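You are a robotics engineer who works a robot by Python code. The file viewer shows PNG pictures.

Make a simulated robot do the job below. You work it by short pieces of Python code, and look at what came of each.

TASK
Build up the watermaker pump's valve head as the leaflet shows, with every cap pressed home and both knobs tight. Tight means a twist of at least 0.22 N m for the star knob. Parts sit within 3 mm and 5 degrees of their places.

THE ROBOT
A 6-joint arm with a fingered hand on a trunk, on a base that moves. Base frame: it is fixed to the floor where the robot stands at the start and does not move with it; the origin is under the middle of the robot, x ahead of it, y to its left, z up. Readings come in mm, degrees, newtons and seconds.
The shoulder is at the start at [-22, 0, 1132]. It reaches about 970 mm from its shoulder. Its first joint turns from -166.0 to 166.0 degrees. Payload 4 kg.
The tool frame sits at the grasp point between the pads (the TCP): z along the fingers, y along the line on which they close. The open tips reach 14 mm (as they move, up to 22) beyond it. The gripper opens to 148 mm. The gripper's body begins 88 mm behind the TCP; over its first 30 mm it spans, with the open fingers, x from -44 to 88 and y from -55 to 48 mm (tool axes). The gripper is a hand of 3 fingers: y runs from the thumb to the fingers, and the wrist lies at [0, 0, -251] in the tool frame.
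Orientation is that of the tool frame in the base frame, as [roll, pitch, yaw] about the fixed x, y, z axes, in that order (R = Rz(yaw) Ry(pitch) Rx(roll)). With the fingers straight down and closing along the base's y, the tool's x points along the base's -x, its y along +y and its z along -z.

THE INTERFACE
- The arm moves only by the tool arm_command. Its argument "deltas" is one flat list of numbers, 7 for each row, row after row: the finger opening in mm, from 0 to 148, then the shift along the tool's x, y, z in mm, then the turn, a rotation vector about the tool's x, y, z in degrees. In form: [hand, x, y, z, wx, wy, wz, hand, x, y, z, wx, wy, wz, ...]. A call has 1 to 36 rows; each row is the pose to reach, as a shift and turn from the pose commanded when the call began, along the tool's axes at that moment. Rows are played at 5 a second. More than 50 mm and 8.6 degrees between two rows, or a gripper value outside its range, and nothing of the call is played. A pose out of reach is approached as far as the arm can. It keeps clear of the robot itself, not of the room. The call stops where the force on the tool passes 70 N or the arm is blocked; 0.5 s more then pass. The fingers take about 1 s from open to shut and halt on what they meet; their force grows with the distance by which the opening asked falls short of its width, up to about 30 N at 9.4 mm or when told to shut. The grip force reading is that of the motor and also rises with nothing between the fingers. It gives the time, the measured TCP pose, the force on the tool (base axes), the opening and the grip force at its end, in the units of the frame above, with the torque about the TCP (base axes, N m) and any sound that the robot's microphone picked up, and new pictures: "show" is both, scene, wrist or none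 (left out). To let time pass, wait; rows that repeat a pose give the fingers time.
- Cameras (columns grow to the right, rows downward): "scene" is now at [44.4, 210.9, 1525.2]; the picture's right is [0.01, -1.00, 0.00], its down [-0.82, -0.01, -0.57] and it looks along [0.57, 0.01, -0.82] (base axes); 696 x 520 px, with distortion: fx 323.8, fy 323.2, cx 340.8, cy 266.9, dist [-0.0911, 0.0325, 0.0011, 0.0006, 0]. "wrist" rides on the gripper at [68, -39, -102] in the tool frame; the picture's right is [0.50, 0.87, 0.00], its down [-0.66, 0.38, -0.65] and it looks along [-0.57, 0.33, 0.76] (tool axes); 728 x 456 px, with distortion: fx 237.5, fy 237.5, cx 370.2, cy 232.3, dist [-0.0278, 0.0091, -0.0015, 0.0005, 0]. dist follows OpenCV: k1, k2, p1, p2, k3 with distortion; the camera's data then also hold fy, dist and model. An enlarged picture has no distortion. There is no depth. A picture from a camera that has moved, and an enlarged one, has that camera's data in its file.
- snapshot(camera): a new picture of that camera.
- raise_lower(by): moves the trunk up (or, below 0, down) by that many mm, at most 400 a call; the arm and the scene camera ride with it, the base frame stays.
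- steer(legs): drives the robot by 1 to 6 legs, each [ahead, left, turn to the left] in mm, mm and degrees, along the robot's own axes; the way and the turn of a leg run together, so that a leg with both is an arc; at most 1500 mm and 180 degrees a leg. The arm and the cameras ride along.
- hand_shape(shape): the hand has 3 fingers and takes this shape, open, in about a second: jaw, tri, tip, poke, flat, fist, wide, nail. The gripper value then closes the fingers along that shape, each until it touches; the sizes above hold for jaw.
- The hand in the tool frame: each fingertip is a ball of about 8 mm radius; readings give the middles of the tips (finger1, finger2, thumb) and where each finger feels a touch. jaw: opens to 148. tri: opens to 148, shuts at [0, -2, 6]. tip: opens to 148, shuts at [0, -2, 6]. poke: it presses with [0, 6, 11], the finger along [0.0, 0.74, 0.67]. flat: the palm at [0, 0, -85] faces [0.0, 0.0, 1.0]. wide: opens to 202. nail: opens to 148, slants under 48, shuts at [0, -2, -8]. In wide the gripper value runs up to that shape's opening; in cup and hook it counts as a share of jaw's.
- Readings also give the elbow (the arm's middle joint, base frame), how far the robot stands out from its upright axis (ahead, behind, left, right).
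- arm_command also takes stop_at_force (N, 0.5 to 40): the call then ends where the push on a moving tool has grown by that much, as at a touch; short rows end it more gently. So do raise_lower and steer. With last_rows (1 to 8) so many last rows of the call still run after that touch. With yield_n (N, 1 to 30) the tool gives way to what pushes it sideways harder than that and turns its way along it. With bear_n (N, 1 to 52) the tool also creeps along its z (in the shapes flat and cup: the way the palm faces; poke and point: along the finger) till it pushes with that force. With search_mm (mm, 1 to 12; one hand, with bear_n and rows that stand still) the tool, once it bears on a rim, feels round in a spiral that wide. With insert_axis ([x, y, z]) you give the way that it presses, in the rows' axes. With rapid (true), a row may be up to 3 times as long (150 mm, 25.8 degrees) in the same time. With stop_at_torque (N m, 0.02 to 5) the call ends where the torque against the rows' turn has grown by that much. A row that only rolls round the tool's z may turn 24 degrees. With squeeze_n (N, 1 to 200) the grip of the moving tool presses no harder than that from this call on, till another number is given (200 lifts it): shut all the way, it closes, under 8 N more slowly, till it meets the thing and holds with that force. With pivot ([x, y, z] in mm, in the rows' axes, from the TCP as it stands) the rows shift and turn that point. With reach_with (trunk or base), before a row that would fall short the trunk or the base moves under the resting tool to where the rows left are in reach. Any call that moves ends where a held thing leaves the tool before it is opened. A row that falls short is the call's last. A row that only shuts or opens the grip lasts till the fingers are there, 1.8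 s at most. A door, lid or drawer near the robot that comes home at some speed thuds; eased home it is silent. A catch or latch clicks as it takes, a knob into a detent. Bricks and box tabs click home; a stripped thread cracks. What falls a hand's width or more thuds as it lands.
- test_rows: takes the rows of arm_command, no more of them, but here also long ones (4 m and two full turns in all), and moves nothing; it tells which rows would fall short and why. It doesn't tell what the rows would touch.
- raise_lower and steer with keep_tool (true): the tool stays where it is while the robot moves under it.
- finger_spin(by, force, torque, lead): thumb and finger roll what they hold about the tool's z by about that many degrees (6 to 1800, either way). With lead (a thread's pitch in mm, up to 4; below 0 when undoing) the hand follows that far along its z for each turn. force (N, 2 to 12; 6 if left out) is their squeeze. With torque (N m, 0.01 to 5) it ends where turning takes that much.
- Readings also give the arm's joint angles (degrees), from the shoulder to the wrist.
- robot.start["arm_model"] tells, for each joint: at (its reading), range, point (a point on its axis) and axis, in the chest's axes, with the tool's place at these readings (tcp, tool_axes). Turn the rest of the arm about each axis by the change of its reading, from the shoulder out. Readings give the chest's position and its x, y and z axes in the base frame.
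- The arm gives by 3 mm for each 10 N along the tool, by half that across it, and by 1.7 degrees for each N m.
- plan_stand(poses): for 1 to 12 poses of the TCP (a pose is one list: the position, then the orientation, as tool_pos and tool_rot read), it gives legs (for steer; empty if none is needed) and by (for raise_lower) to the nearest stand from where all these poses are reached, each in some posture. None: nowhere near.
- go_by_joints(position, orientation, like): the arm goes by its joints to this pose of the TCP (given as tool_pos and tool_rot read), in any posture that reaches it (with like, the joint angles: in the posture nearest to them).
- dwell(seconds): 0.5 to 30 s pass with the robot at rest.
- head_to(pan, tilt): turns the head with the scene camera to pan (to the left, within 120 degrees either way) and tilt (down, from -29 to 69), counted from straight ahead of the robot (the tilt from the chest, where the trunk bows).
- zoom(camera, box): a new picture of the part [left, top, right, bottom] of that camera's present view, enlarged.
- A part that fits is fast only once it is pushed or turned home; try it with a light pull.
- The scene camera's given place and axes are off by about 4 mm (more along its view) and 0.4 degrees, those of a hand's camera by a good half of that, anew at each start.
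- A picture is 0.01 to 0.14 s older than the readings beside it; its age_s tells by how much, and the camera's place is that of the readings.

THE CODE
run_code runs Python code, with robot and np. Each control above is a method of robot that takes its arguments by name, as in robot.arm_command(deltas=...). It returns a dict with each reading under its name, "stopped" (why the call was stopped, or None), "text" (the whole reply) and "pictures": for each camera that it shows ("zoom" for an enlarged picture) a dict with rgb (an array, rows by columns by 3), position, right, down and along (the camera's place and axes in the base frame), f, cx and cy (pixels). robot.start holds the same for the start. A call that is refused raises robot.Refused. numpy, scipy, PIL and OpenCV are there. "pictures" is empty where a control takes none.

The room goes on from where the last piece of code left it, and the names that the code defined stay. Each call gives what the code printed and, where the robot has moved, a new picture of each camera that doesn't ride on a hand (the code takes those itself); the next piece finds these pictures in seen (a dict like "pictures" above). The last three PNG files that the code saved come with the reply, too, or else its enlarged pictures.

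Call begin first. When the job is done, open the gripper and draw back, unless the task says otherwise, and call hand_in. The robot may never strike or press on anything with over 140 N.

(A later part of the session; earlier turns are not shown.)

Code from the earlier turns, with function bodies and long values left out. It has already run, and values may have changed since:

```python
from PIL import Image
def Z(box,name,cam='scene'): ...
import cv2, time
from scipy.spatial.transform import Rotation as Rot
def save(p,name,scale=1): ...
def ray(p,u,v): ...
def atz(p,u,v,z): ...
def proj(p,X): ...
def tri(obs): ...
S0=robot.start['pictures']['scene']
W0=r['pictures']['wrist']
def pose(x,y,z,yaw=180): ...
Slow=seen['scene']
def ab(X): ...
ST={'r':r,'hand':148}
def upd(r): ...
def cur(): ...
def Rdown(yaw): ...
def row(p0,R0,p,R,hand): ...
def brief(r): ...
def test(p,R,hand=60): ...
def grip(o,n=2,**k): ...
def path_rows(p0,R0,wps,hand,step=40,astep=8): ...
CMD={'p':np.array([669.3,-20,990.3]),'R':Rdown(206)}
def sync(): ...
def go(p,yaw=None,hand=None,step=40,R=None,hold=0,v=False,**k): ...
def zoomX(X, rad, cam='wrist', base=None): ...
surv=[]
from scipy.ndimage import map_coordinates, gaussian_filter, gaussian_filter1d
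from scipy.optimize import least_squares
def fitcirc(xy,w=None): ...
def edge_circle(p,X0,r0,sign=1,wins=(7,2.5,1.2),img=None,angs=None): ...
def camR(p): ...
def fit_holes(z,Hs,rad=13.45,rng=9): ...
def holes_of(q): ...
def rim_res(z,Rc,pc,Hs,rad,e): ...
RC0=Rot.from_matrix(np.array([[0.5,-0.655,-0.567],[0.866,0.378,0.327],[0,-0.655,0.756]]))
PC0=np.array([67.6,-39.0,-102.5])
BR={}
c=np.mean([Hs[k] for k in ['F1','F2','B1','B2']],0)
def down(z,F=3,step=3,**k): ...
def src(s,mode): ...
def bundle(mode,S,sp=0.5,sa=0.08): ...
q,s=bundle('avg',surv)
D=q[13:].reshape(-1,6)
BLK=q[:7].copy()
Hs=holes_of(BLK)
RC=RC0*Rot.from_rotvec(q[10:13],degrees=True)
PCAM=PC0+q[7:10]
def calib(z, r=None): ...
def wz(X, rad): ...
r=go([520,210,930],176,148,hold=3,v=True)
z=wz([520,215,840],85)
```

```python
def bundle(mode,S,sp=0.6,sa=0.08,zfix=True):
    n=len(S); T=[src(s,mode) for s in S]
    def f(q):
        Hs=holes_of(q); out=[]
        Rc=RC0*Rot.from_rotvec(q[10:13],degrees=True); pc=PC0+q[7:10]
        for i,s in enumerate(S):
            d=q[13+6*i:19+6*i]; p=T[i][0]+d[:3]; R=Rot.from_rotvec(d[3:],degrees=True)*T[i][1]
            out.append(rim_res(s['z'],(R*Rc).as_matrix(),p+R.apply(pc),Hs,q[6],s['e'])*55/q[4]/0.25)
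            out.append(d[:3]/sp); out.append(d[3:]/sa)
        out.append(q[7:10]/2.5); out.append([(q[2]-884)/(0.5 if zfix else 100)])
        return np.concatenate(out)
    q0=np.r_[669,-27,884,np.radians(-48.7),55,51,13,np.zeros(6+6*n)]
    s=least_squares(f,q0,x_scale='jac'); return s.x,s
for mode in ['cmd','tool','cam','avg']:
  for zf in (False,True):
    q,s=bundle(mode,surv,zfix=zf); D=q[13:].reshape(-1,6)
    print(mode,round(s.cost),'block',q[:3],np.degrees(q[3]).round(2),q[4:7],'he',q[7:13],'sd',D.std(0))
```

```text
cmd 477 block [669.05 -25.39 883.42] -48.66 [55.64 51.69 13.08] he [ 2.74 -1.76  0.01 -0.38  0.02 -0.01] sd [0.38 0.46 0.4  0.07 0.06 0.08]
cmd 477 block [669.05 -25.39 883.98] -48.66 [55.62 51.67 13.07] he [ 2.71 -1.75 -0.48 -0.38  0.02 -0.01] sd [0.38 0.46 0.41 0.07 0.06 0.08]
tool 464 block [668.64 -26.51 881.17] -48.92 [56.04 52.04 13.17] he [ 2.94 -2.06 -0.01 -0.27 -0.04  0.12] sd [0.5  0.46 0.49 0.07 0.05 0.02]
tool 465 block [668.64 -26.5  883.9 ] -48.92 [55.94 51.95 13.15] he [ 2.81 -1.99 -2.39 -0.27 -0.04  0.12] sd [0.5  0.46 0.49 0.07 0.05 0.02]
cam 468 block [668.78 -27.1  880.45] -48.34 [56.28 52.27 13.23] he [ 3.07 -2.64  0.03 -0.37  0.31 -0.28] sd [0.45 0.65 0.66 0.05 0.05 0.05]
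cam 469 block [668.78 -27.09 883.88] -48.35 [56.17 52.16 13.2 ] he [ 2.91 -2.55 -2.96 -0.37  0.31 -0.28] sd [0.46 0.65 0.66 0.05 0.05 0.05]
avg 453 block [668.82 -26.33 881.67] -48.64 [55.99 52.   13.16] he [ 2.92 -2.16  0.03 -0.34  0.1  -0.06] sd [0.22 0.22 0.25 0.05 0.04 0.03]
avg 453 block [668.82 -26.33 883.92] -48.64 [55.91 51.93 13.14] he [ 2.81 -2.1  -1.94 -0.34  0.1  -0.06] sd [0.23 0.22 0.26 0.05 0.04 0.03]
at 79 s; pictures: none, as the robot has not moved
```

```python
BLK=q[:7].copy(); Hs=holes_of(BLK); RC=RC0*Rot.from_rotvec(q[10:13],degrees=True); PCAM=PC0+q[7:10]
print(Hs,PCAM)
r=go([560,250,900],176,148,hold=3,v=True)
Va=wz([548,225,842],22); Vb=wz([510,255,842],26)
r=go([500,180,900],176,148,hold=3,v=True)
Vc=wz([548,225,842],22); Vd=wz([510,255,842],26)
def tile(L,name,nc=2):
    L=[x['rgb'] if isinstance(x,dict) else x for x in L]
    h=max(x.shape[0] for x in L);w=max(x.shape[1] for x in L)
    L=[np.pad(x,((0,h-x.shape[0]),(0,w-x.shape[1]),(0,0))) for x in L]
    while len(L)%nc: L.append(np.zeros_like(L[0]))
    Image.fromarray(np.vstack([np.hstack(L[i:i+nc]) for i in range(0,len(L),nc)])).save(name+'.png')
tile([Va,Vb,Vc,Vd],'a')
```

```text
{'F1': array([612.39,  -1.52, 883.92]), 'F2': array([649.34, -43.49, 883.92]), 'F3': array([686.28, -85.45, 883.92]), 'B1': array([651.37,  32.79, 883.92]), 'B2': array([688.31,  -9.17, 883.92]), 'B3': array([725.26, -51.14, 883.92])} [  70.41  -41.1  -104.44]
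t=79.6 pos=[559.8, 249.3, 899.3] rot=[179.8, 0.1, 176.0] F=[0.9, 0.1, -0.5] M=[-0.01, 0.03, 0.02] open=146.4 grip=0.0 stop=None {'mean force': [0.11, 0.07, -0.01], "joints allow a turn about the tool's z of": [250.0, -90.0]}
t=80.9 pos=[500.8, 180.5, 900.3] rot=[179.8, 0.2, 176.0] F=[-0.3, 0.4, -0.3] M=[-0.05, -0.02, 0.0] open=146.4 grip=0.0 stop=None {'mean force': [-0.16, -0.4, -0.7], "joints allow a turn about the tool's z of": [260.0, -80.0]}
at 81 s; pictures: scene, a.png
```

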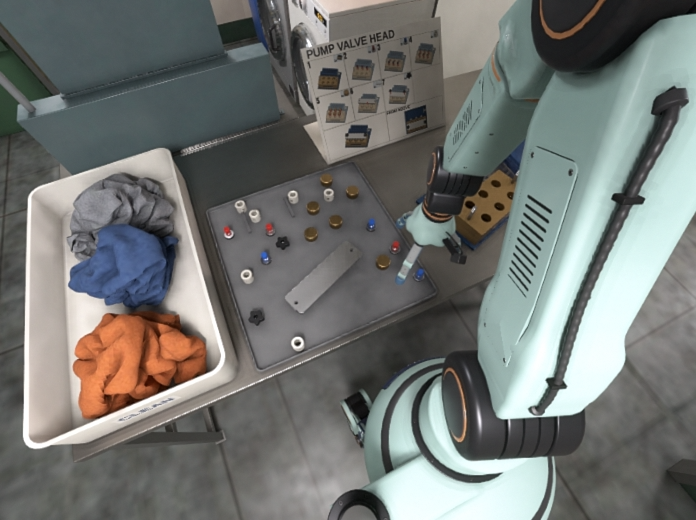

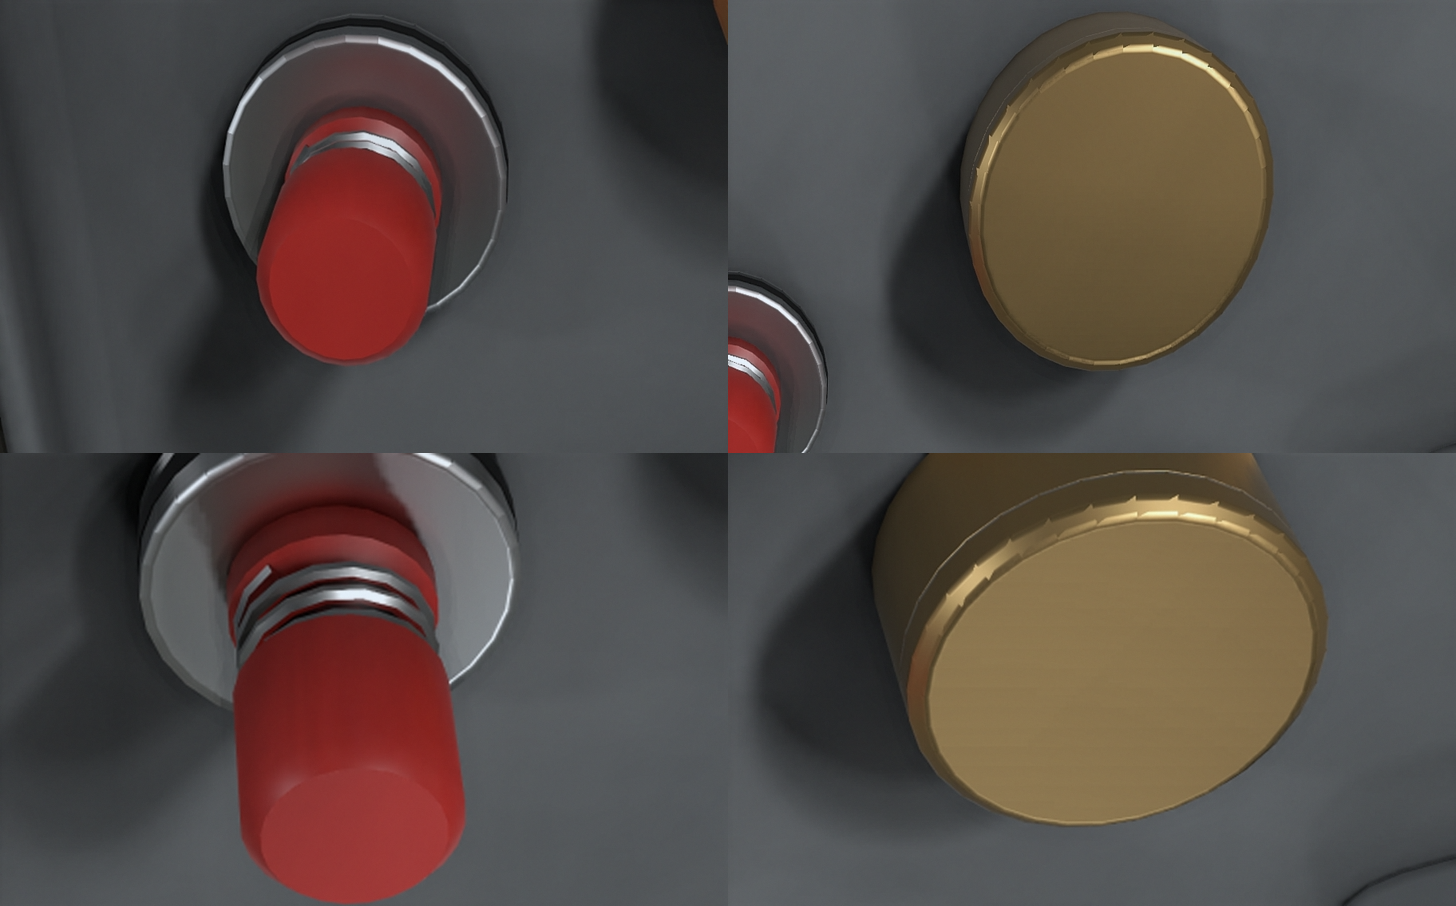

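```python
def circ_multi(obs,z0,label=''):
    # obs: list of (pic, [(u,v),...]) on one level circle
    def f(q): return np.concatenate([[np.linalg.norm(atz(p,u,v,q[2])[:2]-q[:2])-q[3] for u,v in L] for p,L in obs])
    X=np.mean([atz(obs[0][0],u,v,z0) for u,v in obs[0][1]],0)
    s=least_squares(f,[X[0],X[1],z0,8]); print(label,s.x,'res',np.abs(s.fun).max().round(2)); return s.x
vt=circ_multi([(Va,[(270,290),(345,359),(416,285),(343,217)]),(Vc,[(260,383),(448,377),(354,316),(354,450)])],858,'valve top')
vf=circ_multi([(Va,[(223,170),(507,175),(362,35),(430,312),(255,268)]),(Vc,[(139,130),(519,115),(225,256),(455,233),(215,10),(450,8)])],835,'flange')
ct=circ_multi([(Vb,[(254,225),(400,52),(535,180),(375,360)]),(Vd,[(201,245),(584,185),(440,68),(350,369)])],846,'cap top')
for nm,p,uv,c in [('head w',Vc,(240,370),vt),('head w',Vc,(465,350),vt),('cap w',Vd,(180,240),ct),('cap w',Vd,(598,180),ct),('cap w',Vd,(146,115),ct)]:
    o,d=ray(p,*uv); t=((c[:2]-o[:2])@d[:2])/(d[:2]@d[:2]); X=o+t*d; print(nm,np.linalg.norm(X[:2]-c[:2]),X[2])
def zside(p,uv,c,r):
    o,d=ray(p,*uv); a=d[:2]@d[:2]; b=(o[:2]-c[:2])@d[:2]; cc=(o[:2]-c[:2])@(o[:2]-c[:2])-r*r
    t=(-b-np.sqrt(b*b-a*cc))/a; return (o+t*d)[2]
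print('head bottom',zside(Vc,(335,163),vt,6.5),'cap bottom',zside(Vb,(405,12),ct,16),'valve bottom',zside(Va,(360,13),vf,12))
```

```text
valve top [546.41 222.11 859.29   5.76] res 0.44
flange [546.81 222.06 834.98  12.73] res 0.45
cap top [506.31 253.05 846.46  15.04] res 0.4
head w 7.247170771508004 857.6398313892937
head w 6.562528746135888 857.60817768982
cap w 16.324141187670666 840.6741165481102
cap w 15.034165034603777 852.0027335578134
cap w 16.14975469343137 822.4302211362206
head bottom 846.2073399428988 cap bottom 819.5643284130524 valve bottom 824.8528612495695
at 81 s; pictures: none, as the robot has not moved
```

```python
def recal(s):
    p,R=src(s,'avg'); z=dict(s['z']); M=(R*RC).as_matrix()
    z.update(position=p+R.apply(PCAM),right=M[:,0],down=M[:,1],along=M[:,2]); return z
def zfar(p,uv,c,r):
    o,d=ray(p,*uv); a=d[:2]@d[:2]; b=(o[:2]-c[:2])@d[:2]; cc=(o[:2]-c[:2])@(o[:2]-c[:2])-r*r
    t=(-b+np.sqrt(b*b-a*cc))/a; return (o+t*d)[2]
z=recal(surv[10]); print('floor',[zfar(z,uv,Hs['F3'],13.14) for uv in [(175,208),(190,219)]])
z=recal(surv[9]); print('floor',[zfar(z,uv,Hs['F3'],13.14) for uv in [(228,266),(245,273)]])
zs=[recal(surv[i]) for i in (0,2,4,9,11)]
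print('stud1 top',tri([(zs[0],610,407),(zs[1],596,105),(zs[2],91,152),(zs[3],658,262),(zs[4],519,59)]))
print('stud2 top',tri([(zs[3],149,394),(recal(surv[10]),21,397),(recal(surv[1]),165,397),(recal(surv[5]),1381-728,1223-906)]))
TV=[]
for (x,y) in [(520,215),(660,330),(680,420),(640,560),(540,580),(470,420),(370,490)]:
    r=go([x,y,960],176,148,hold=3)
    TV.append(wz([x-10,y,840],130))
tile(TV[:4],'a'); tile(TV[4:],'b')
```

```text
floor [np.float64(865.8513949884369), np.float64(866.0224234063996)]
floor [np.float64(867.2062995116003), np.float64(867.0922923033218)]
stud1 top (array([606.8 ,  44.42, 931.05]), [0.38156607915209767, 0.5614821215923986, 0.4609751191601948, 0.6052102834994167, 0.48323498438413615])
stud2 top (array([730.98, -96.25, 931.04]), [0.5342906152261077, 0.41592074842616317, 0.29578274557978645, 0.29440945510636846])
at 91 s; pictures: scene, a.png, b.png
```

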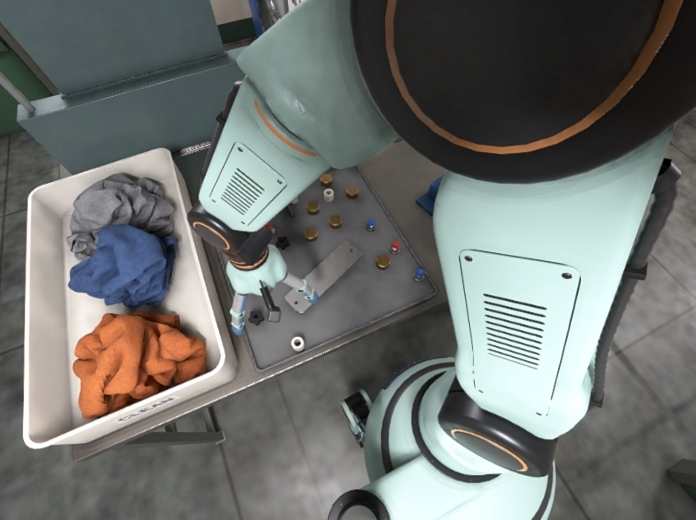

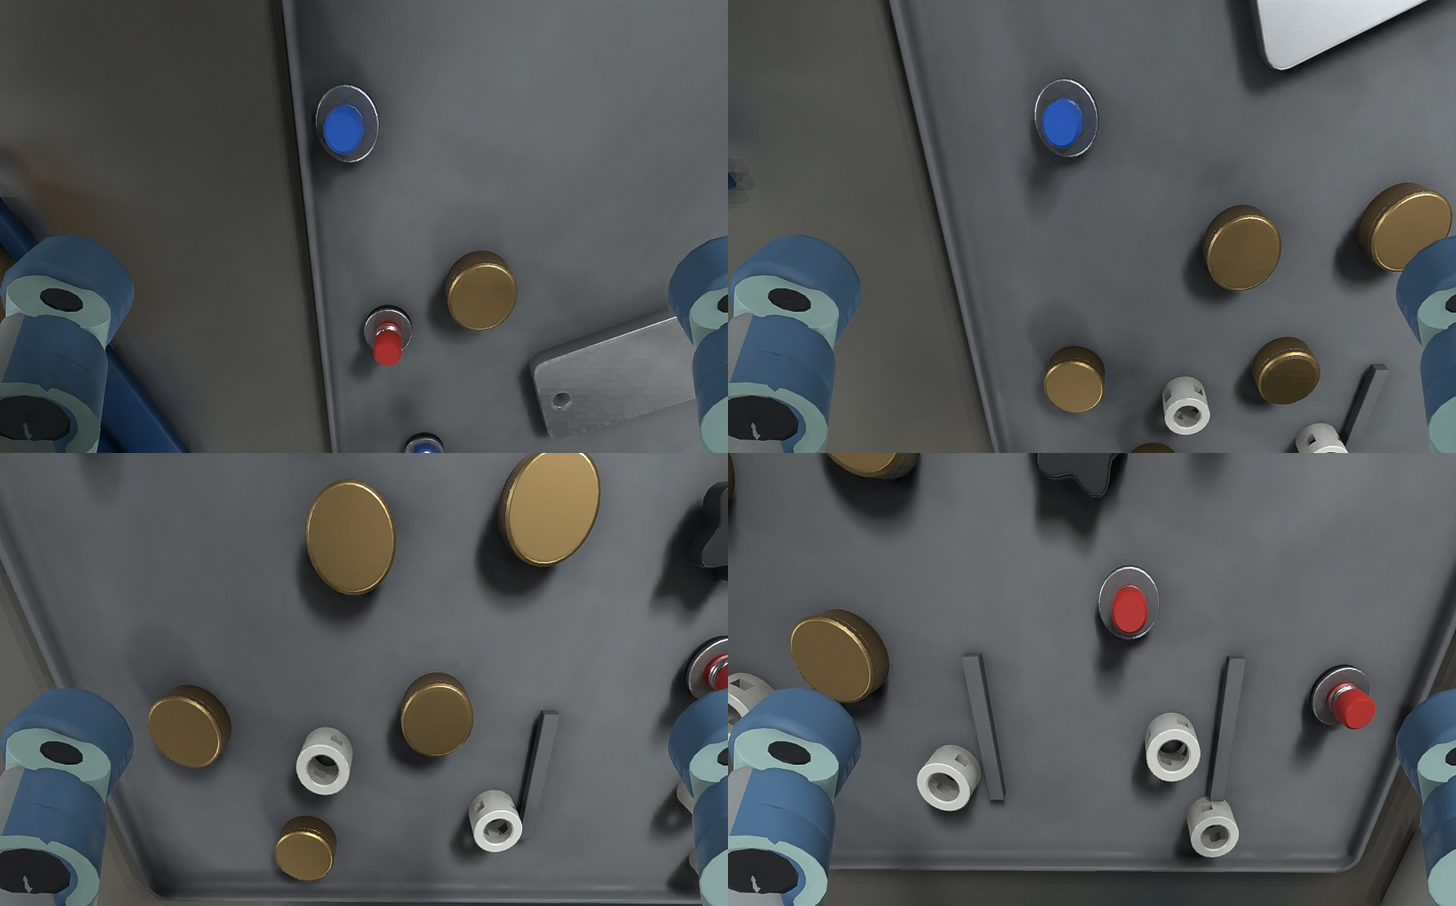

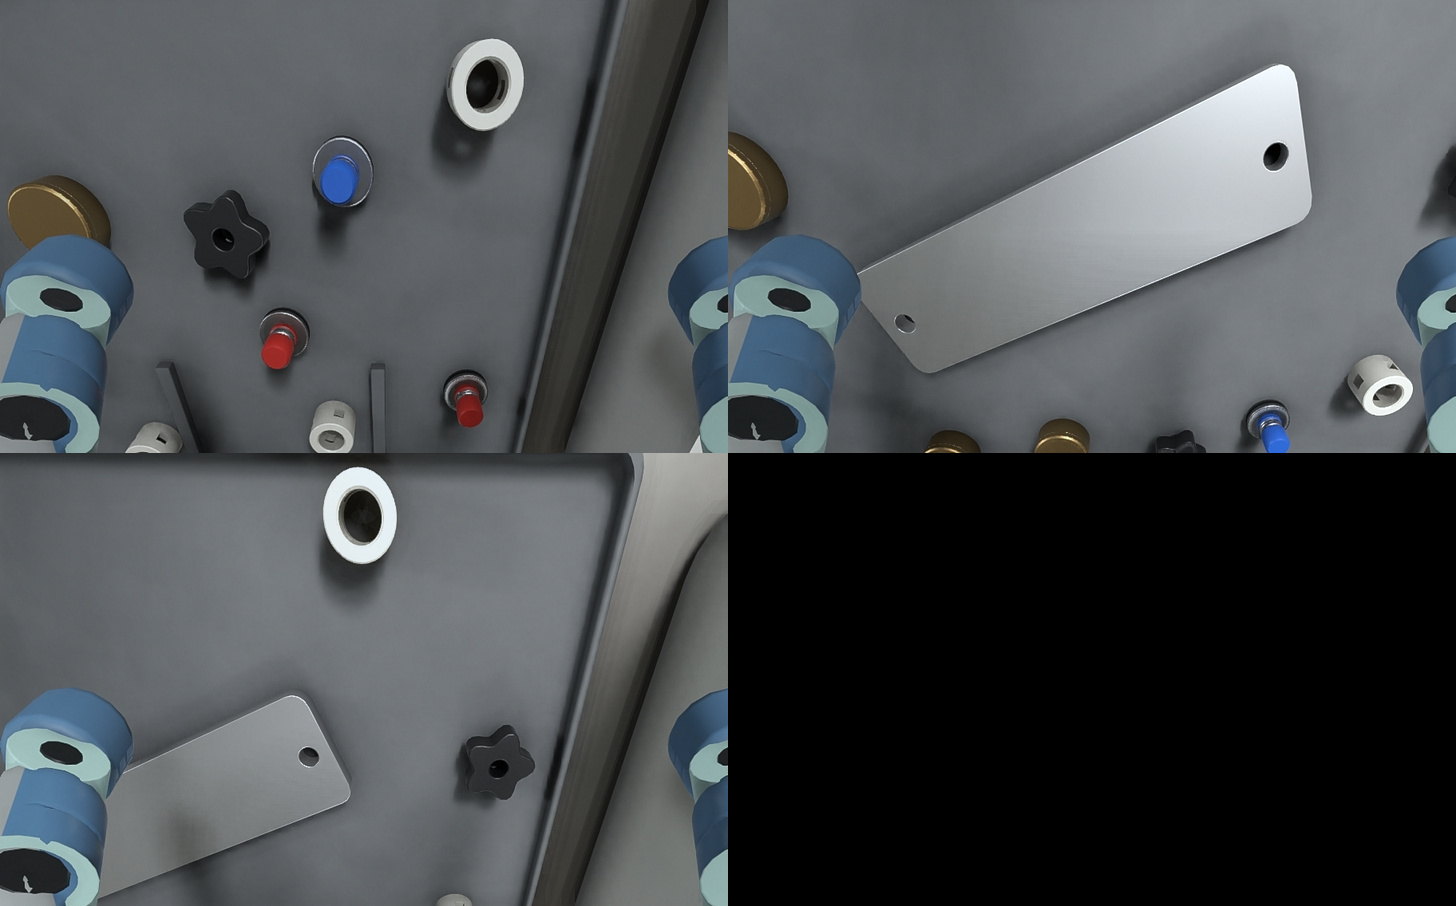

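```python
r=go([480,380,980],176,60,hold=1)
print('cage4',tri([(TV[1],459,412),(TV[2],323,315)]))
print('cage3',tri([(TV[2],495,375),(TV[3],216,330)]))
print('cage2',tri([(TV[3],445,301),(TV[4],332,434)]))
print('cage5',tri([(TV[4],487,84),(TV[5],658,393)]))
print('ph2',tri([(TV[5],548,156),(TV[6],308,303)]))
print('ph1',tri([(TV[5],177,323),(TV[0],561,401)]))
print('bar1',tri([(TV[2],550,260),(TV[3],243,202)]), atz(TV[3],269,346,834))
print('bar2',tri([(TV[4],378,368),(TV[3],508,205)]), atz(TV[3],489,347,834))
obs={'red3':(0,388,350,859),'blue3':(0,343,131,859),'cap6':(0,482,296,846.5),'blue2':(1,333,125,859),'cap4':(1,516,251,846.5),'cap5':(2,553,51,846.5),
'cap2':(1,346,386,846.5),'cap3':(2,437,268,846.5),'cap1':(2,304,401,846.5),'red2':(3,401,160,859),'red1':(3,628,258,859),'blue1':(4,339,182,859),
'cage4':(2,323,315,853),'cage3':(3,216,330,853),'cage2':(3,445,301,853),'cage1':(3,487,383,853),'cage5':(4,487,84,853),'cage6':(6,360,62,853),'knob1':(4,223,239,842),'knob2':(6,499,315,842)}
PT={k:atz(TV[i],u,v,z) for k,(i,u,v,z) in obs.items()}
for k,v in PT.items(): print(k,v)
Sn=robot.snapshot(camera='scene')['pictures']['scene']
print('bin',tri([(S0,137,171),(Slow,88,42),(Sn,170,150)]))
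print('bin',tri([(S0,165,365),(Sn,222,368)]))
```

```text
cage4 (array([709.9 , 392.22, 844.84]), [0.03606638389356543, 0.03606638389372423])
cage3 (array([700.6 , 486.93, 845.77]), [0.07331896268914406, 0.07331896268909298])
cage2 (array([637.72, 583.3 , 843.29]), [0.2868208571564839, 0.2868208571562043])
cage5 (array([460.15, 575.97, 845.32]), [0.13169828828719063, 0.131698288287275])
ph2 (array([398.5 , 454.38, 837.76]), [0.3788971644622035, 0.37889716446208266])
ph1 (array([539.49, 329.66, 838.75]), [0.7322521251572597, 0.7322521251570647])
bar1 (array([642.24, 482.49, 830.22]), [0.19158255271815133, 0.1915825527183137]) [704.42 512.73 834.  ]
bar2 (array([590.88, 590.96, 831.69]), [0.7267233313322917, 0.72672333133235]) [652.45 620.39 834.  ]
red3 [545.03 221.8  859.  ]
blue3 [473.52 170.14 859.  ]
cap6 [506.04 252.54 846.5 ]
blue2 [613.57 279.88 859.  ]
cap4 [622.31 369.03 846.5 ]
cap5 [582.3  431.53 846.5 ]
cap2 [721.16 326.92 846.5 ]
cap3 [665.16 431.25 846.5 ]
cap1 [761.21 399.84 846.5 ]
red2 [593.05 537.43 859.  ]
red1 [582.24 640.08 859.  ]
blue1 [509.8  539.26 859.  ]
cage4 [706.13 391.86 853.  ]
cage3 [696.11 488.11 853.  ]
cage2 [634.7  580.95 853.  ]
cage1 [663.39 623.01 853.  ]
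cage5 [460.27 574.86 853.  ]
cage6 [303.51 443.24 853.  ]
knob1 [556.72 500.65 842.  ]
knob2 [361.16 541.51 842.  ]
bin (array([791.3 , 815.59, 933.17]), [4.405184843452409, 4.243099295150857, 2.1438965196754114])
bin (array([255.52, 601.21, 834.58]), [0.6365827558437064, 0.6365827558436832])
at 93 s; pictures: scene
```

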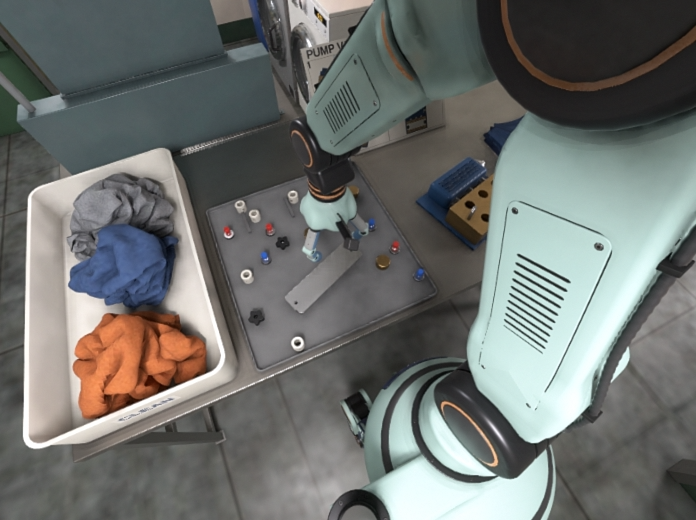

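```python
for uv in [(172,155),(200,260),(226,365)]: print(ab(atz(Sn,*uv,935)))
def chan(p,kind):
    a=p['rgb'].astype(float);R_,G,B=a[...,0],a[...,1],a[...,2]
    if kind=='red': return np.clip((R_-G)/(R_+G+B+20),0,1)*200
    if kind=='blue': return np.clip((B-R_)/(R_+G+B+20),0,1)*200
    if kind=='brass': return np.clip((R_-B)/(R_+G+B+20)+0.05,0,1)*400
    if kind=='dark': return 255-a.mean(2)
    return a.mean(2)
def arc_fit(p,X0,r,img,sign=-1,mid=None,half=85,wins=(5,2,1),free=False):
    g=gaussian_filter(img,1.0); c=np.array(X0[:2],float); z=X0[2]
    if mid is None: d=c-p['position'][:2]; mid=np.degrees(np.arctan2(d[1],d[0]))
    th=np.radians(mid+np.arange(-half,half+1,4)); H,W=g.shape
    for w in wins:
        rs=np.arange(r-w,r+w,0.05)
        pts=np.stack([c[0]+np.outer(np.cos(th),rs),c[1]+np.outer(np.sin(th),rs),np.full((len(th),len(rs)),z)],-1)
        uv=proj(p,pts.reshape(-1,3))
        ins=((uv[:,0]>1)&(uv[:,0]<W-2)&(uv[:,1]>1)&(uv[:,1]<H-2)).reshape(len(th),-1).all(1)
        val=map_coordinates(g,[uv[:,1],uv[:,0]],order=1,mode='nearest').reshape(len(th),-1)
        d=gaussian_filter1d(val,3,axis=1,order=1); d=np.abs(d) if sign==0 else sign*d
        E=pts[np.arange(len(th)),d.argmax(1)][ins]
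        if free: q,res=fitcirc(E[:,:2]); c=q[:2]; r=q[2]
        else:
            s=least_squares(lambda q:np.linalg.norm(E[:,:2]-q,axis=1)-r,c,loss='cauchy',f_scale=0.2); c=s.x; res=s.fun
    return np.array([*c,z]),r,float((np.abs(res)<0.35).sum()/len(th))
def draw(p,circles,im=None):
    im=p['rgb'].copy() if im is None else im
    for c,r,col in circles:
        th=np.linspace(0,2*np.pi,49)[:-1]
        for u,v in proj(p,np.c_[c[0]+r*np.cos(th),c[1]+r*np.sin(th),np.full(len(th),c[2])]):
            if abs(u)<5000 and abs(v)<5000: cv2.circle(im,(int(round(u)),int(round(v))),1,col,-1)
    return im
print(arc_fit(Va,[546,222,858.5],6.8,chan(Va,'red'),free=True),arc_fit(Vc,[546,222,858.5],6.8,chan(Vc,'red'),free=True))
X=PT['red3']
go([X[0],X[1],980],120,34)
r=go([X[0],X[1],890],hold=3,v=True)
z=wz([X[0],X[1],848],30)
c,rr,qq=arc_fit(z,[X[0],X[1],858.5],6.7,chan(z,'red'));print(c,rr,qq)
Image.fromarray(draw(z,[(c,rr,(0,255,0)),([c[0],c[1],835],12.6,(255,255,0))])).save('a.png')
```

```text
[606. 376. 935.]
[260. 381. 935.]
[ 28. 392. 935.]
(array([545.74, 222.08, 858.5 ]), np.float64(6.9278219147647695), 1.0) (array([546.29, 221.59, 858.5 ]), np.float64(6.7403620886523425), 0.7674418604651163)
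t=95.8 pos=[544.3, 222.0, 888.2] rot=[179.8, -0.2, 119.8] F=[-0.5, 0.3, -0.3] M=[0.0, 0.03, 0.02] open=32.8 grip=0.0 stop=None {'mean force': [0.25, 0.05, -0.34], "joints allow a turn about the tool's z of": [200.0, -140.0]}
[546.7  223.78 858.5 ] 6.7 1.0
at 96 s; pictures: scene, a.png
```

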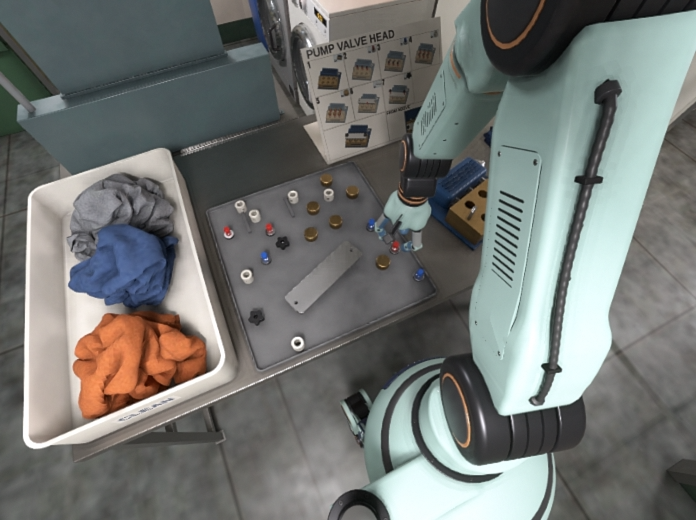

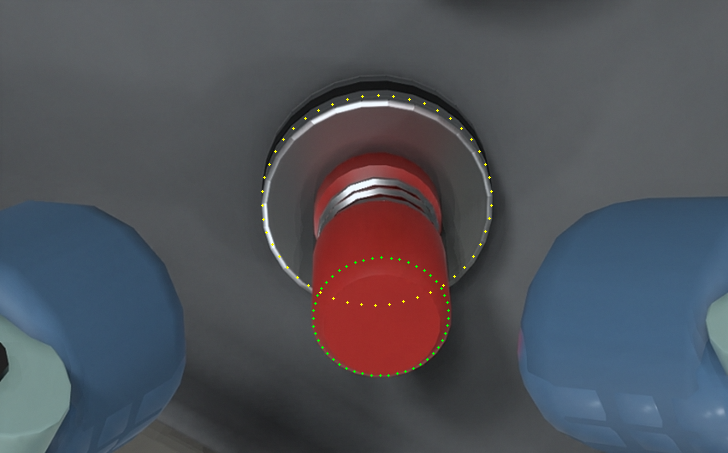

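```python
tests=[]
for yaw,dz in [(120,0),(150,0),(180,0),(120,4),(60,0),(0,0),(120,0)]:
    r=go([546,222.5,890+dz],yaw,hold=3)
    z=wz([546,222.5,848],30)
    c,rr,qq=arc_fit(z,[546,222.5,858.5],6.8,chan(z,'red'))
    tests.append(z)
    print(yaw,c,qq,'tool-cmd',np.array(r['tool_pos'])-CMD['p'],'avg-cmd',z['tp']-CMD['p'],r['tool_rot'])
```

```text
120 [546.83 222.89 858.5 ] 1.0 tool-cmd [-1.1 -1.2 -1.2] avg-cmd [-0.67 -0.8  -0.78] [179.8, -0.2, 119.8]
150 [546.77 222.39 858.5 ] 1.0 tool-cmd [ 0.7 -0.3  0.7] avg-cmd [ 0.4  -0.48 -0.51] [179.7, -0.2, 150.0]
180 [546.76 222.19 858.5 ] 1.0 tool-cmd [ 0.5 -0.3  0.7] avg-cmd [ 0.3  -0.13 -0.67] [179.7, -0.1, -180.0]
120 [546.02 223.36 858.5 ] 1.0 tool-cmd [-0.8  0.3 -0.9] avg-cmd [-0.59  0.06 -0.43] [179.7, -0.1, 119.7]
60 [547.6 223.4 858.5] 1.0 tool-cmd [-0.6 -1.1  0.7] avg-cmd [ 0.06 -0.37  0.06] [179.8, 0.0, 59.9]
0 [548.82 222.29 858.5 ] 1.0 tool-cmd [-0.7 -1.5  0.6] avg-cmd [ 0.29 -1.13 -0.48] [-179.7, -0.3, 0.0]
120 [546.05 223.14 858.5 ] 1.0 tool-cmd [-0.7 -0.9  0.7] avg-cmd [-0.49 -0.13 -0.2 ] [180.0, -0.4, 119.7]
at 110 s; pictures: scene, 170_zoom.png, 172_zoom.png, 174_zoom.png
```

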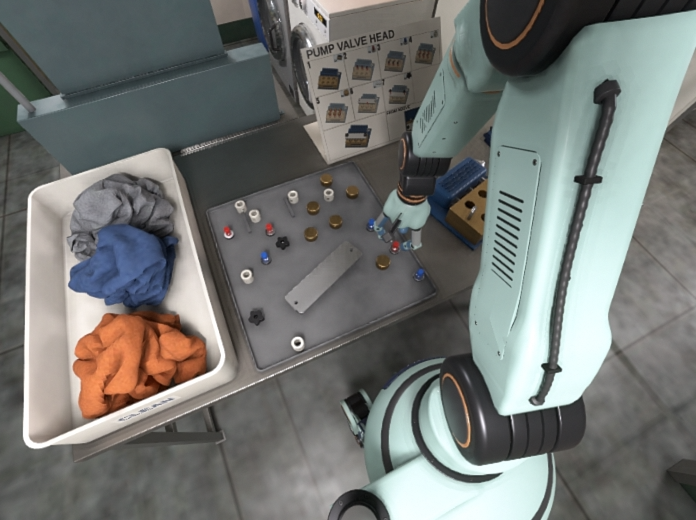

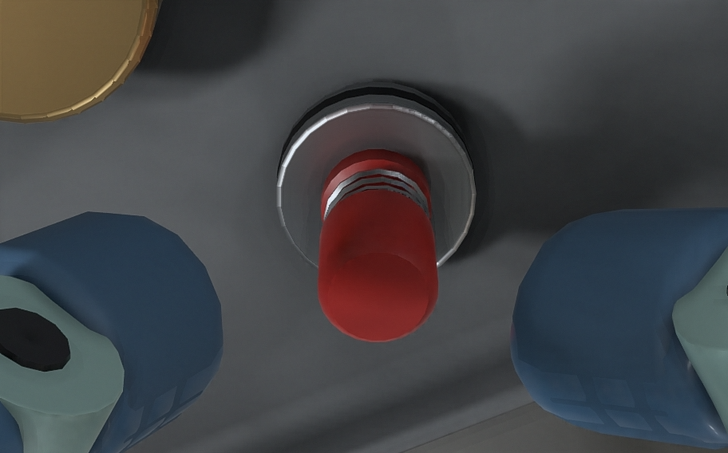

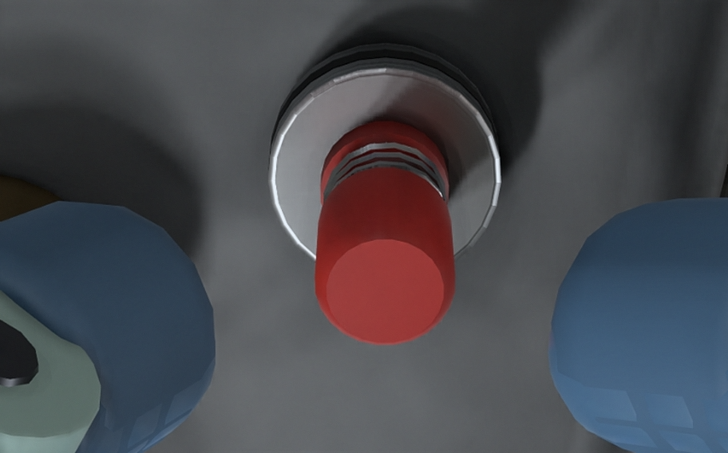

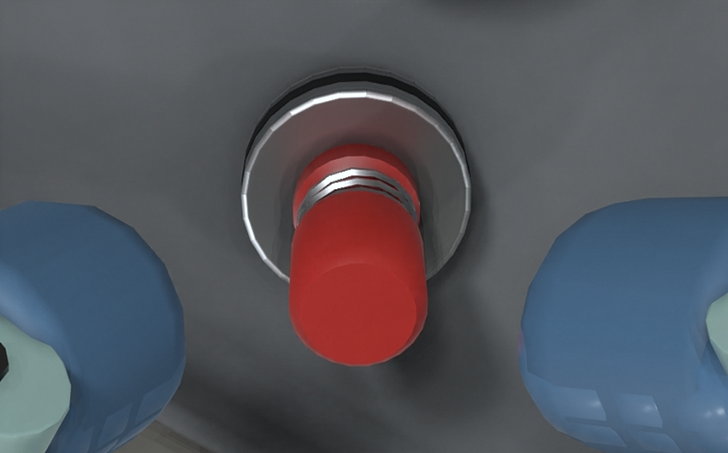

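```python
def shut(N,n=3,o=0,**k):
    r=upd(robot.arm_command(deltas=[o,0,0,0,0,0,0]*n,squeeze_n=N,**k)); ST['hand']=o
    if r['stopped']: sync()
    return r
r=go([547.2,222.8,870],hand=26,step=10)
r=down(860.5,F=4,step=4,v=True)
r=shut(8); brief(r); print(r['fingertips'])
za=wz([547,222.5,846],30)
r=go([547.2,222.8,900],step=8,hold=1,v=True); print(r['fingertips'])
zb=wz([547,222.5,885],30)
tile([za,zb],'a')
```

```text
t=112.2 pos=[547.2, 223.7, 859.4] rot=[-179.9, -0.4, 119.6] F=[0.6, -0.8, -1.0] M=[0.01, 0.01, -0.01] open=26.6 grip=0.0 stop=None {"joints allow a turn about the tool's z of": [200.0, -140.0]}
t=113.8 pos=[547.2, 223.6, 859.5] rot=[180.0, -0.4, 119.7] F=[-0.4, 0.2, 0.8] M=[0.0, -0.02, 0.02] open=11.1 grip=8.1 stop=None {'mean force': [-0.06, 0.08, -0.01], 'touch': [[6.1, 2.9, 4.6], [-6.3, 4.4, 4.9], [0.4, -6.9, 5.1]], "joints allow a turn about the tool's z of": [200.0, -140.0]}
[[10.6, 5.9, 4.4], [-10.6, 6.3, 4.5], [0.3, -13.4, 5.2]]
t=115.3 pos=[547.1, 222.9, 898.3] rot=[180.0, -0.4, 119.6] F=[-0.5, -0.5, -0.1] M=[-0.01, 0.01, 0.03] open=11.1 grip=8.1 stop=None {'touch': [[6.1, 2.9, 5.1], [-6.3, 4.0, 5.6], [0.3, -7.4, 5.1]], "joints allow a turn about the tool's z of": [200.0, -140.0]}
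[[10.6, 5.9, 4.4], [-10.6, 6.3, 4.5], [0.3, -13.4, 5.2]]
at 115 s; pictures: scene, a.png
```

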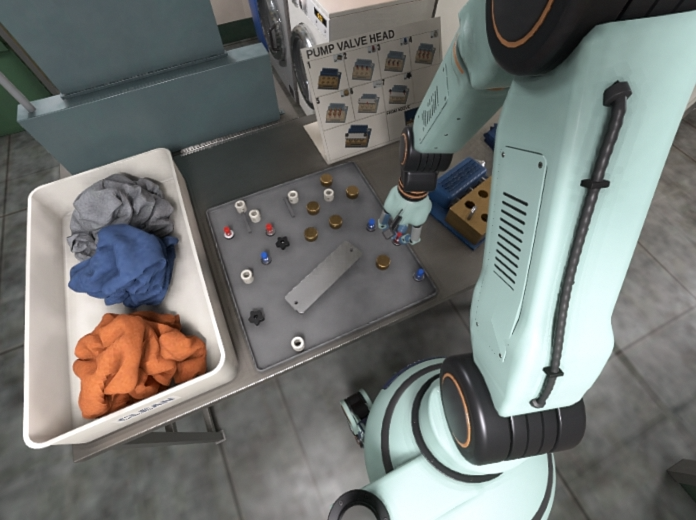

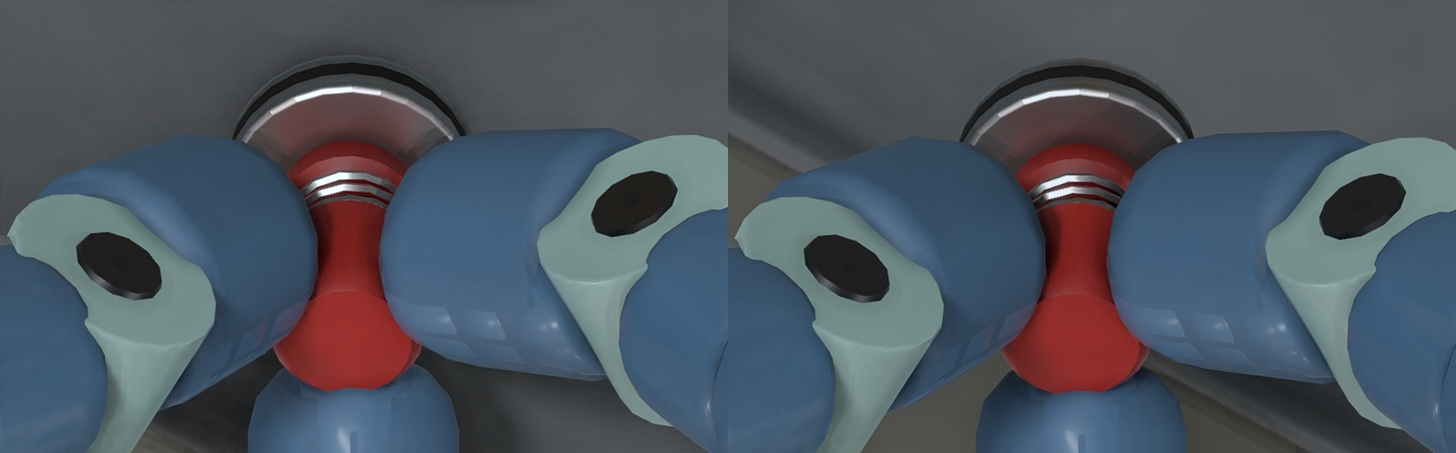

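```python
H=Hs['B2']
go([547,222.8,990]); go([H[0],H[1],990],131); 
r=go([H[0],H[1],930],step=20,hold=3,v=True)
z=wz([H[0],H[1],890],30)
def tool2w(z,v): return z['tp']+z['tR'].apply(v)
def w2tool(z,X): return z['tR'].inv().apply(np.array(X)-z['tp'])
Image.fromarray(draw(z,[(H,13.14,(0,255,0)),(tool2w(z,[0,0,24]),12.4,(255,255,0)),(tool2w(z,[0,0,31.5]),12.4,(255,0,255))])).resize((1456,906)).save('a.png')
```

```text
t=119.6 pos=[689.6, -8.8, 927.8] rot=[179.8, -0.1, 131.0] F=[0.8, 0.5, -1.1] M=[0.01, 0.0, 0.01] open=11.8 grip=8.5 stop=None {'mean force': [0.1, -0.19, -0.67], 'touch': [[6.2, 1.7, 5.2], [-6.4, 2.8, 4.6], [-0.2, -6.8, 5.6]], "joints allow a turn about the tool's z of": [230.0, -100.0]}
at 120 s; pictures: scene, a.png
```

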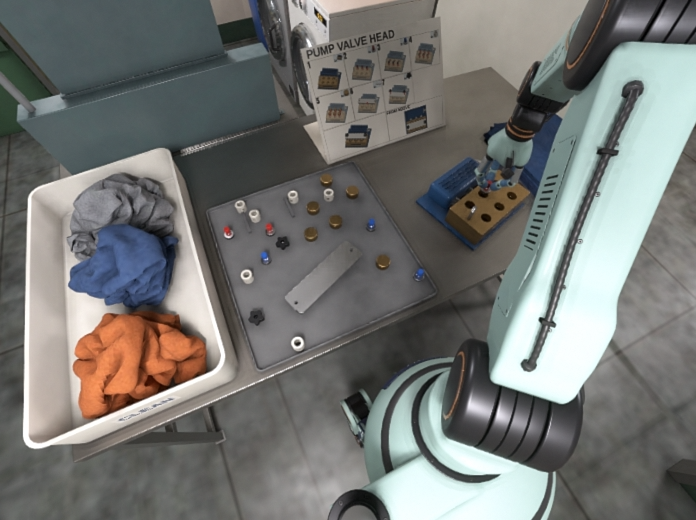

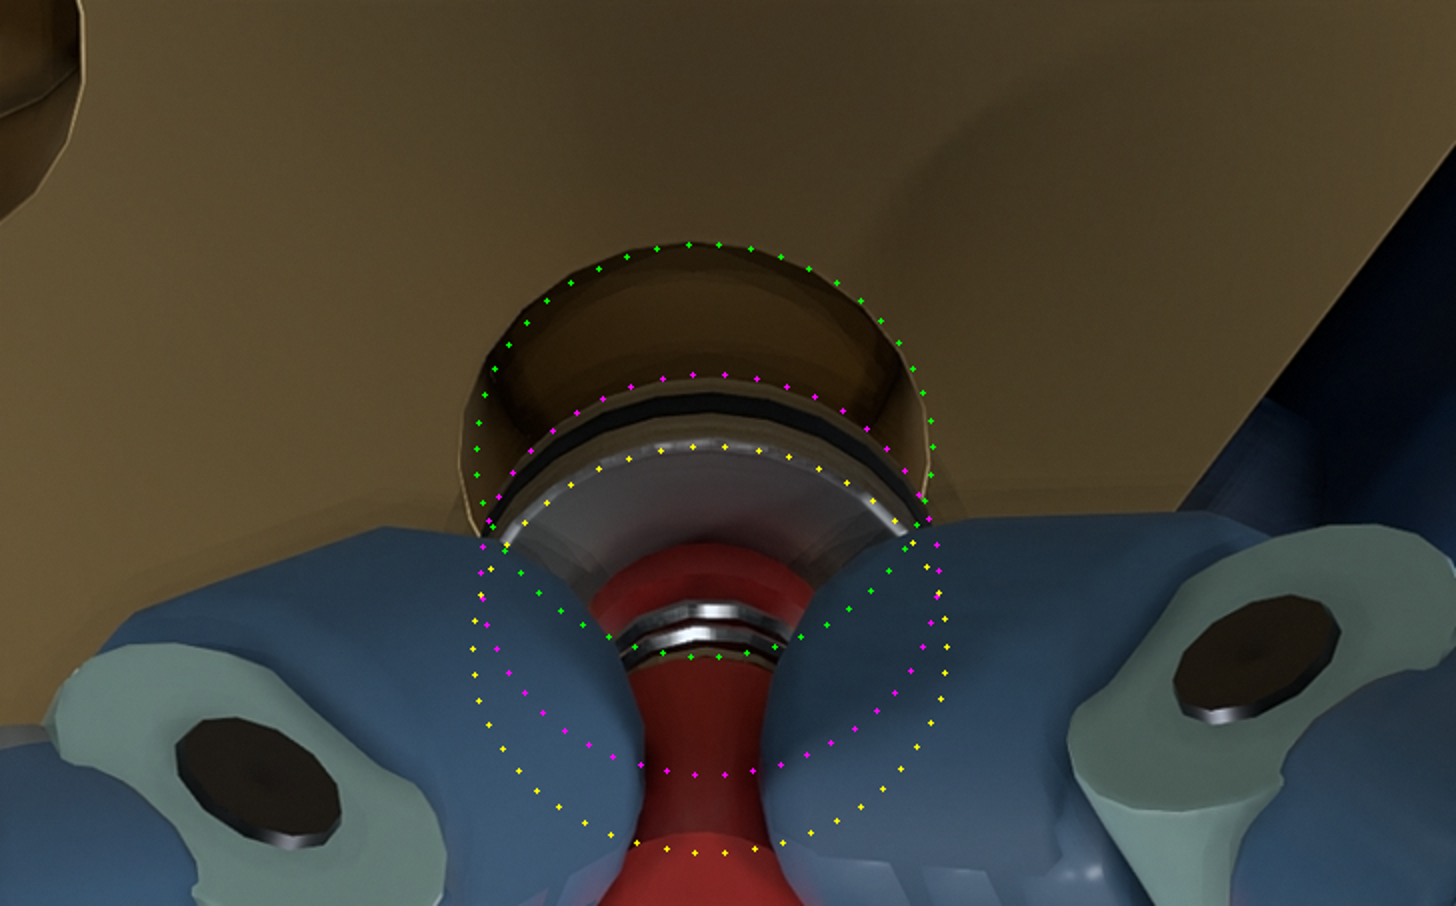

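```python
def hole_err(H,zb,off=(0,0),half=75):
    z=wz([H[0],H[1],H[2]+4],28)
    d=z['position'][:2]-H[:2]; mid=np.degrees(np.arctan2(d[1],d[0]))
    c,rr,qq=arc_fit(z,H,13.2,np.log(chan(z,'g')+15)*50,sign=1,mid=mid,half=half,wins=(3,1.5,0.8))
    b=tool2w(z,[off[0],off[1],zb])
    return c[:2]-b[:2],qq,z,c
def align(H,zb,off=(0,0),tol=0.3,n=4,fn=hole_err,**k):
    for i in range(n+1):
        e,qq,z,c=fn(H,zb,off,**k); print('  err',e,'q',round(qq,2),'z',z['tp'][2].round(1))
        if np.linalg.norm(e)<tol or i==n or qq<0.5: break
        p=CMD['p'].copy(); p[:2]+=e*(1 if i==0 else 0.7); go(p,hold=2)
    return e,qq,z,c
r=go([H[0],H[1],926],hold=2)
e,qq,z,c=align(H,31.5)
Image.fromarray(draw(z,[(c,13.2,(0,255,0)),(tool2w(z,[0,0,24]),12.4,(255,255,0))])).save('a.png')
print(CMD['p'])
r=down(899,F=3,step=2,v=True)
z=wz([H[0],H[1],890],30); save(z,'b')
```

```text
err [-0.61 -0.72] q 0.97 z 925.2
  err [0.42 0.4 ] q 0.97 z 925.1
  err [0.42 0.37] q 0.95 z 925.1
  err [0.41 0.38] q 0.95 z 925.1
  err [0.44 0.35] q 0.97 z 925.1
[688.58  -9.09 926.  ]
t=126.8 pos=[689.1, -9.9, 897.4] rot=[179.8, 0.0, 131.0] F=[-0.8, -1.0, -0.8] M=[0.0, 0.03, 0.0] open=12.4 grip=8.0 stop=stopped in row 14: the force on the tool changed by as much as was asked; the commanded pose now lies on the row's line, as far along as the tool got {'touch': [[6.1, 2.9, 4.0], [-6.4, 3.9, 5.4], [-0.5, -7.1, 4.2]], "joints allow a turn about the tool's z of": [230.0, -100.0], 'stopped in row 14': "the force on the tool changed by as much as was asked; the commanded pose now lies on the row's line, as far along as the tool got"}
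at 127 s; pictures: scene, a.png, b.png
```

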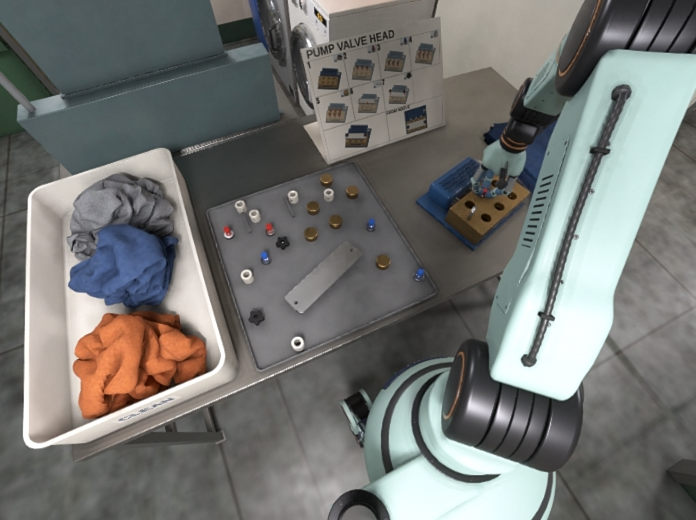

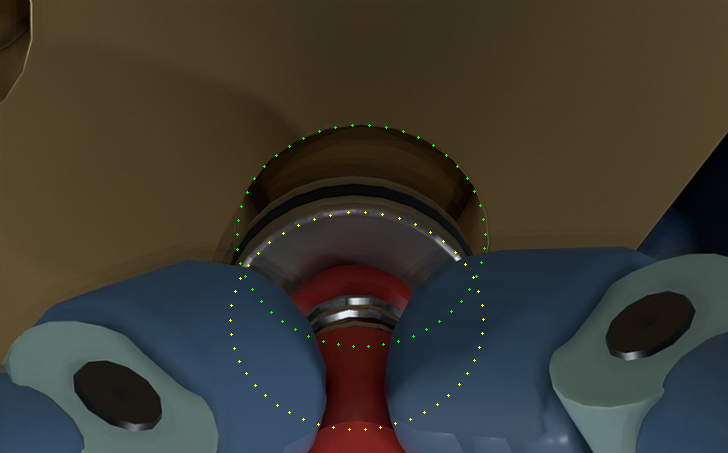

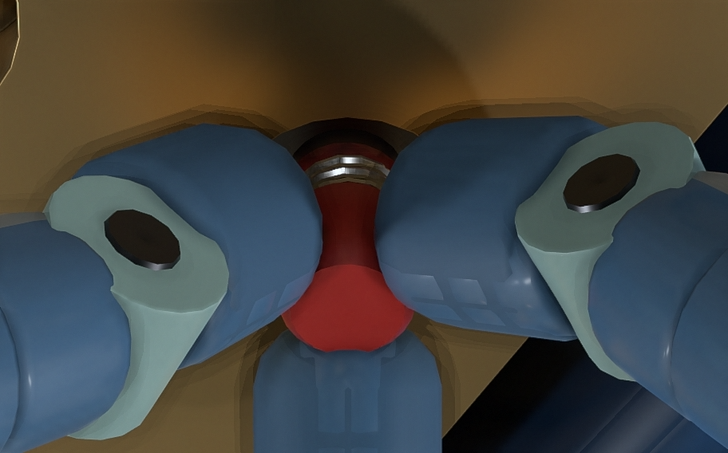

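```python
def release(o,up=1.5,rise=45):
    p=CMD['p'].copy(); p[2]+=up
    if up: go(p,R=CMD['R'])
    r=go(p,R=CMD['R'],hand=o,hold=2); brief(r)
    p=CMD['p'].copy(); p[2]+=rise
    return go(p,hand=o,step=12,hold=1)
release(24)
z=wz([H[0],H[1],890],35)
c,rr,qq=arc_fit(z,[H[0],H[1],896.5],6.8,chan(z,'red'));print(c,c-H,qq)
Image.fromarray(draw(z,[(H,13.2,(0,255,0)),(c,rr,(255,255,0))])).save('a.png')
```

```text
t=128.8 pos=[688.0, -10.7, 899.0] rot=[179.8, 0.0, 131.0] F=[0.6, -0.5, -0.1] M=[0.0, 0.01, -0.06] open=25.0 grip=0.0 stop=None {'mean force': [0.12, 0.01, 0.14], "joints allow a turn about the tool's z of": [230.0, -100.0]}
[689.16  -9.72 896.5 ] [ 0.85 -0.55 12.58] 0.9069767441860465
at 130 s; pictures: scene, a.png
```

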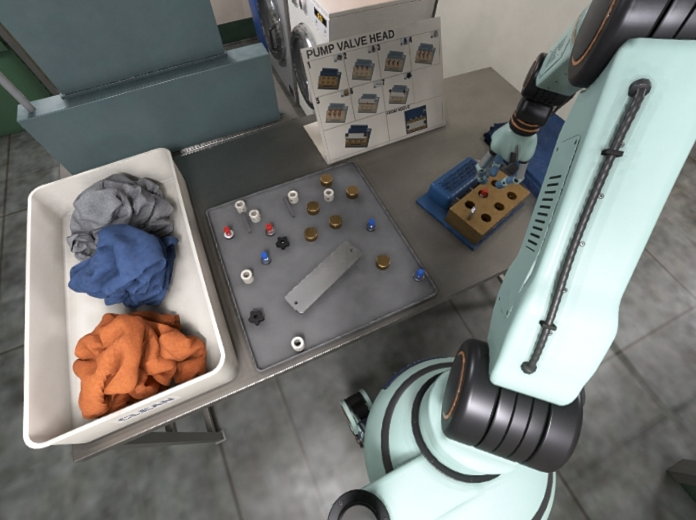

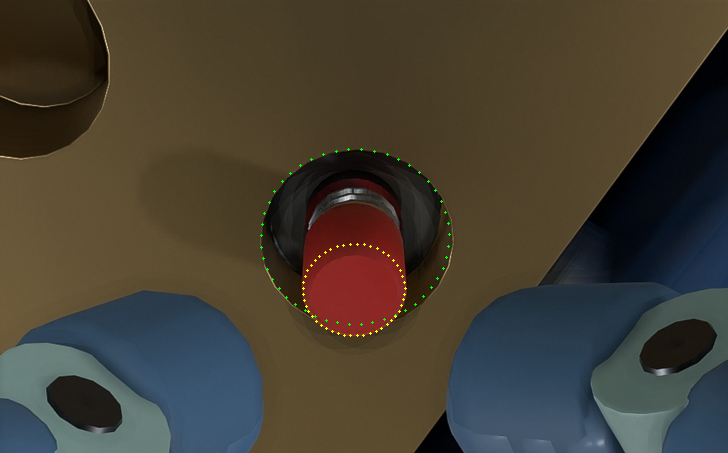

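```python
Wt_=dict(W0); M=RC.as_matrix(); Wt_.update(position=PCAM,right=M[:,0],down=M[:,1],along=M[:,2])
def fplane(u,v,offs=-11):
    o,d=ray(Wt_,u,v); nn=np.array([-0.5,0.866,0]); t=(offs-o@nn)/(d@nn); X=o+t*d
    return np.round([X@np.array([0.866,0.5,0]),X[2]],1)
print('tip30',fplane(492,215),fplane(436,186),'outer',fplane(521,215))
print('nail30',fplane(525,669-456),fplane(450,647-456))
print('148',fplane(835/1.5,319/1.5),fplane(810/1.5,226/1.5))
print('100',fplane(835/1.5,319/1.5),fplane(760/1.5,244/1.5))
```

```text
tip30 [ 51.6 -43.2] [ 39.  -14.1] outer [ 58.5 -47.7]
nail30 [ 59.7 -47.6] [ 43.2 -21.7]
148 [ 66.1 -51.7] [ 76.8 -21.4]
100 [ 66.1 -51.7] [ 65.9 -19.7]
at 130 s; pictures: none, as the robot has not moved
```

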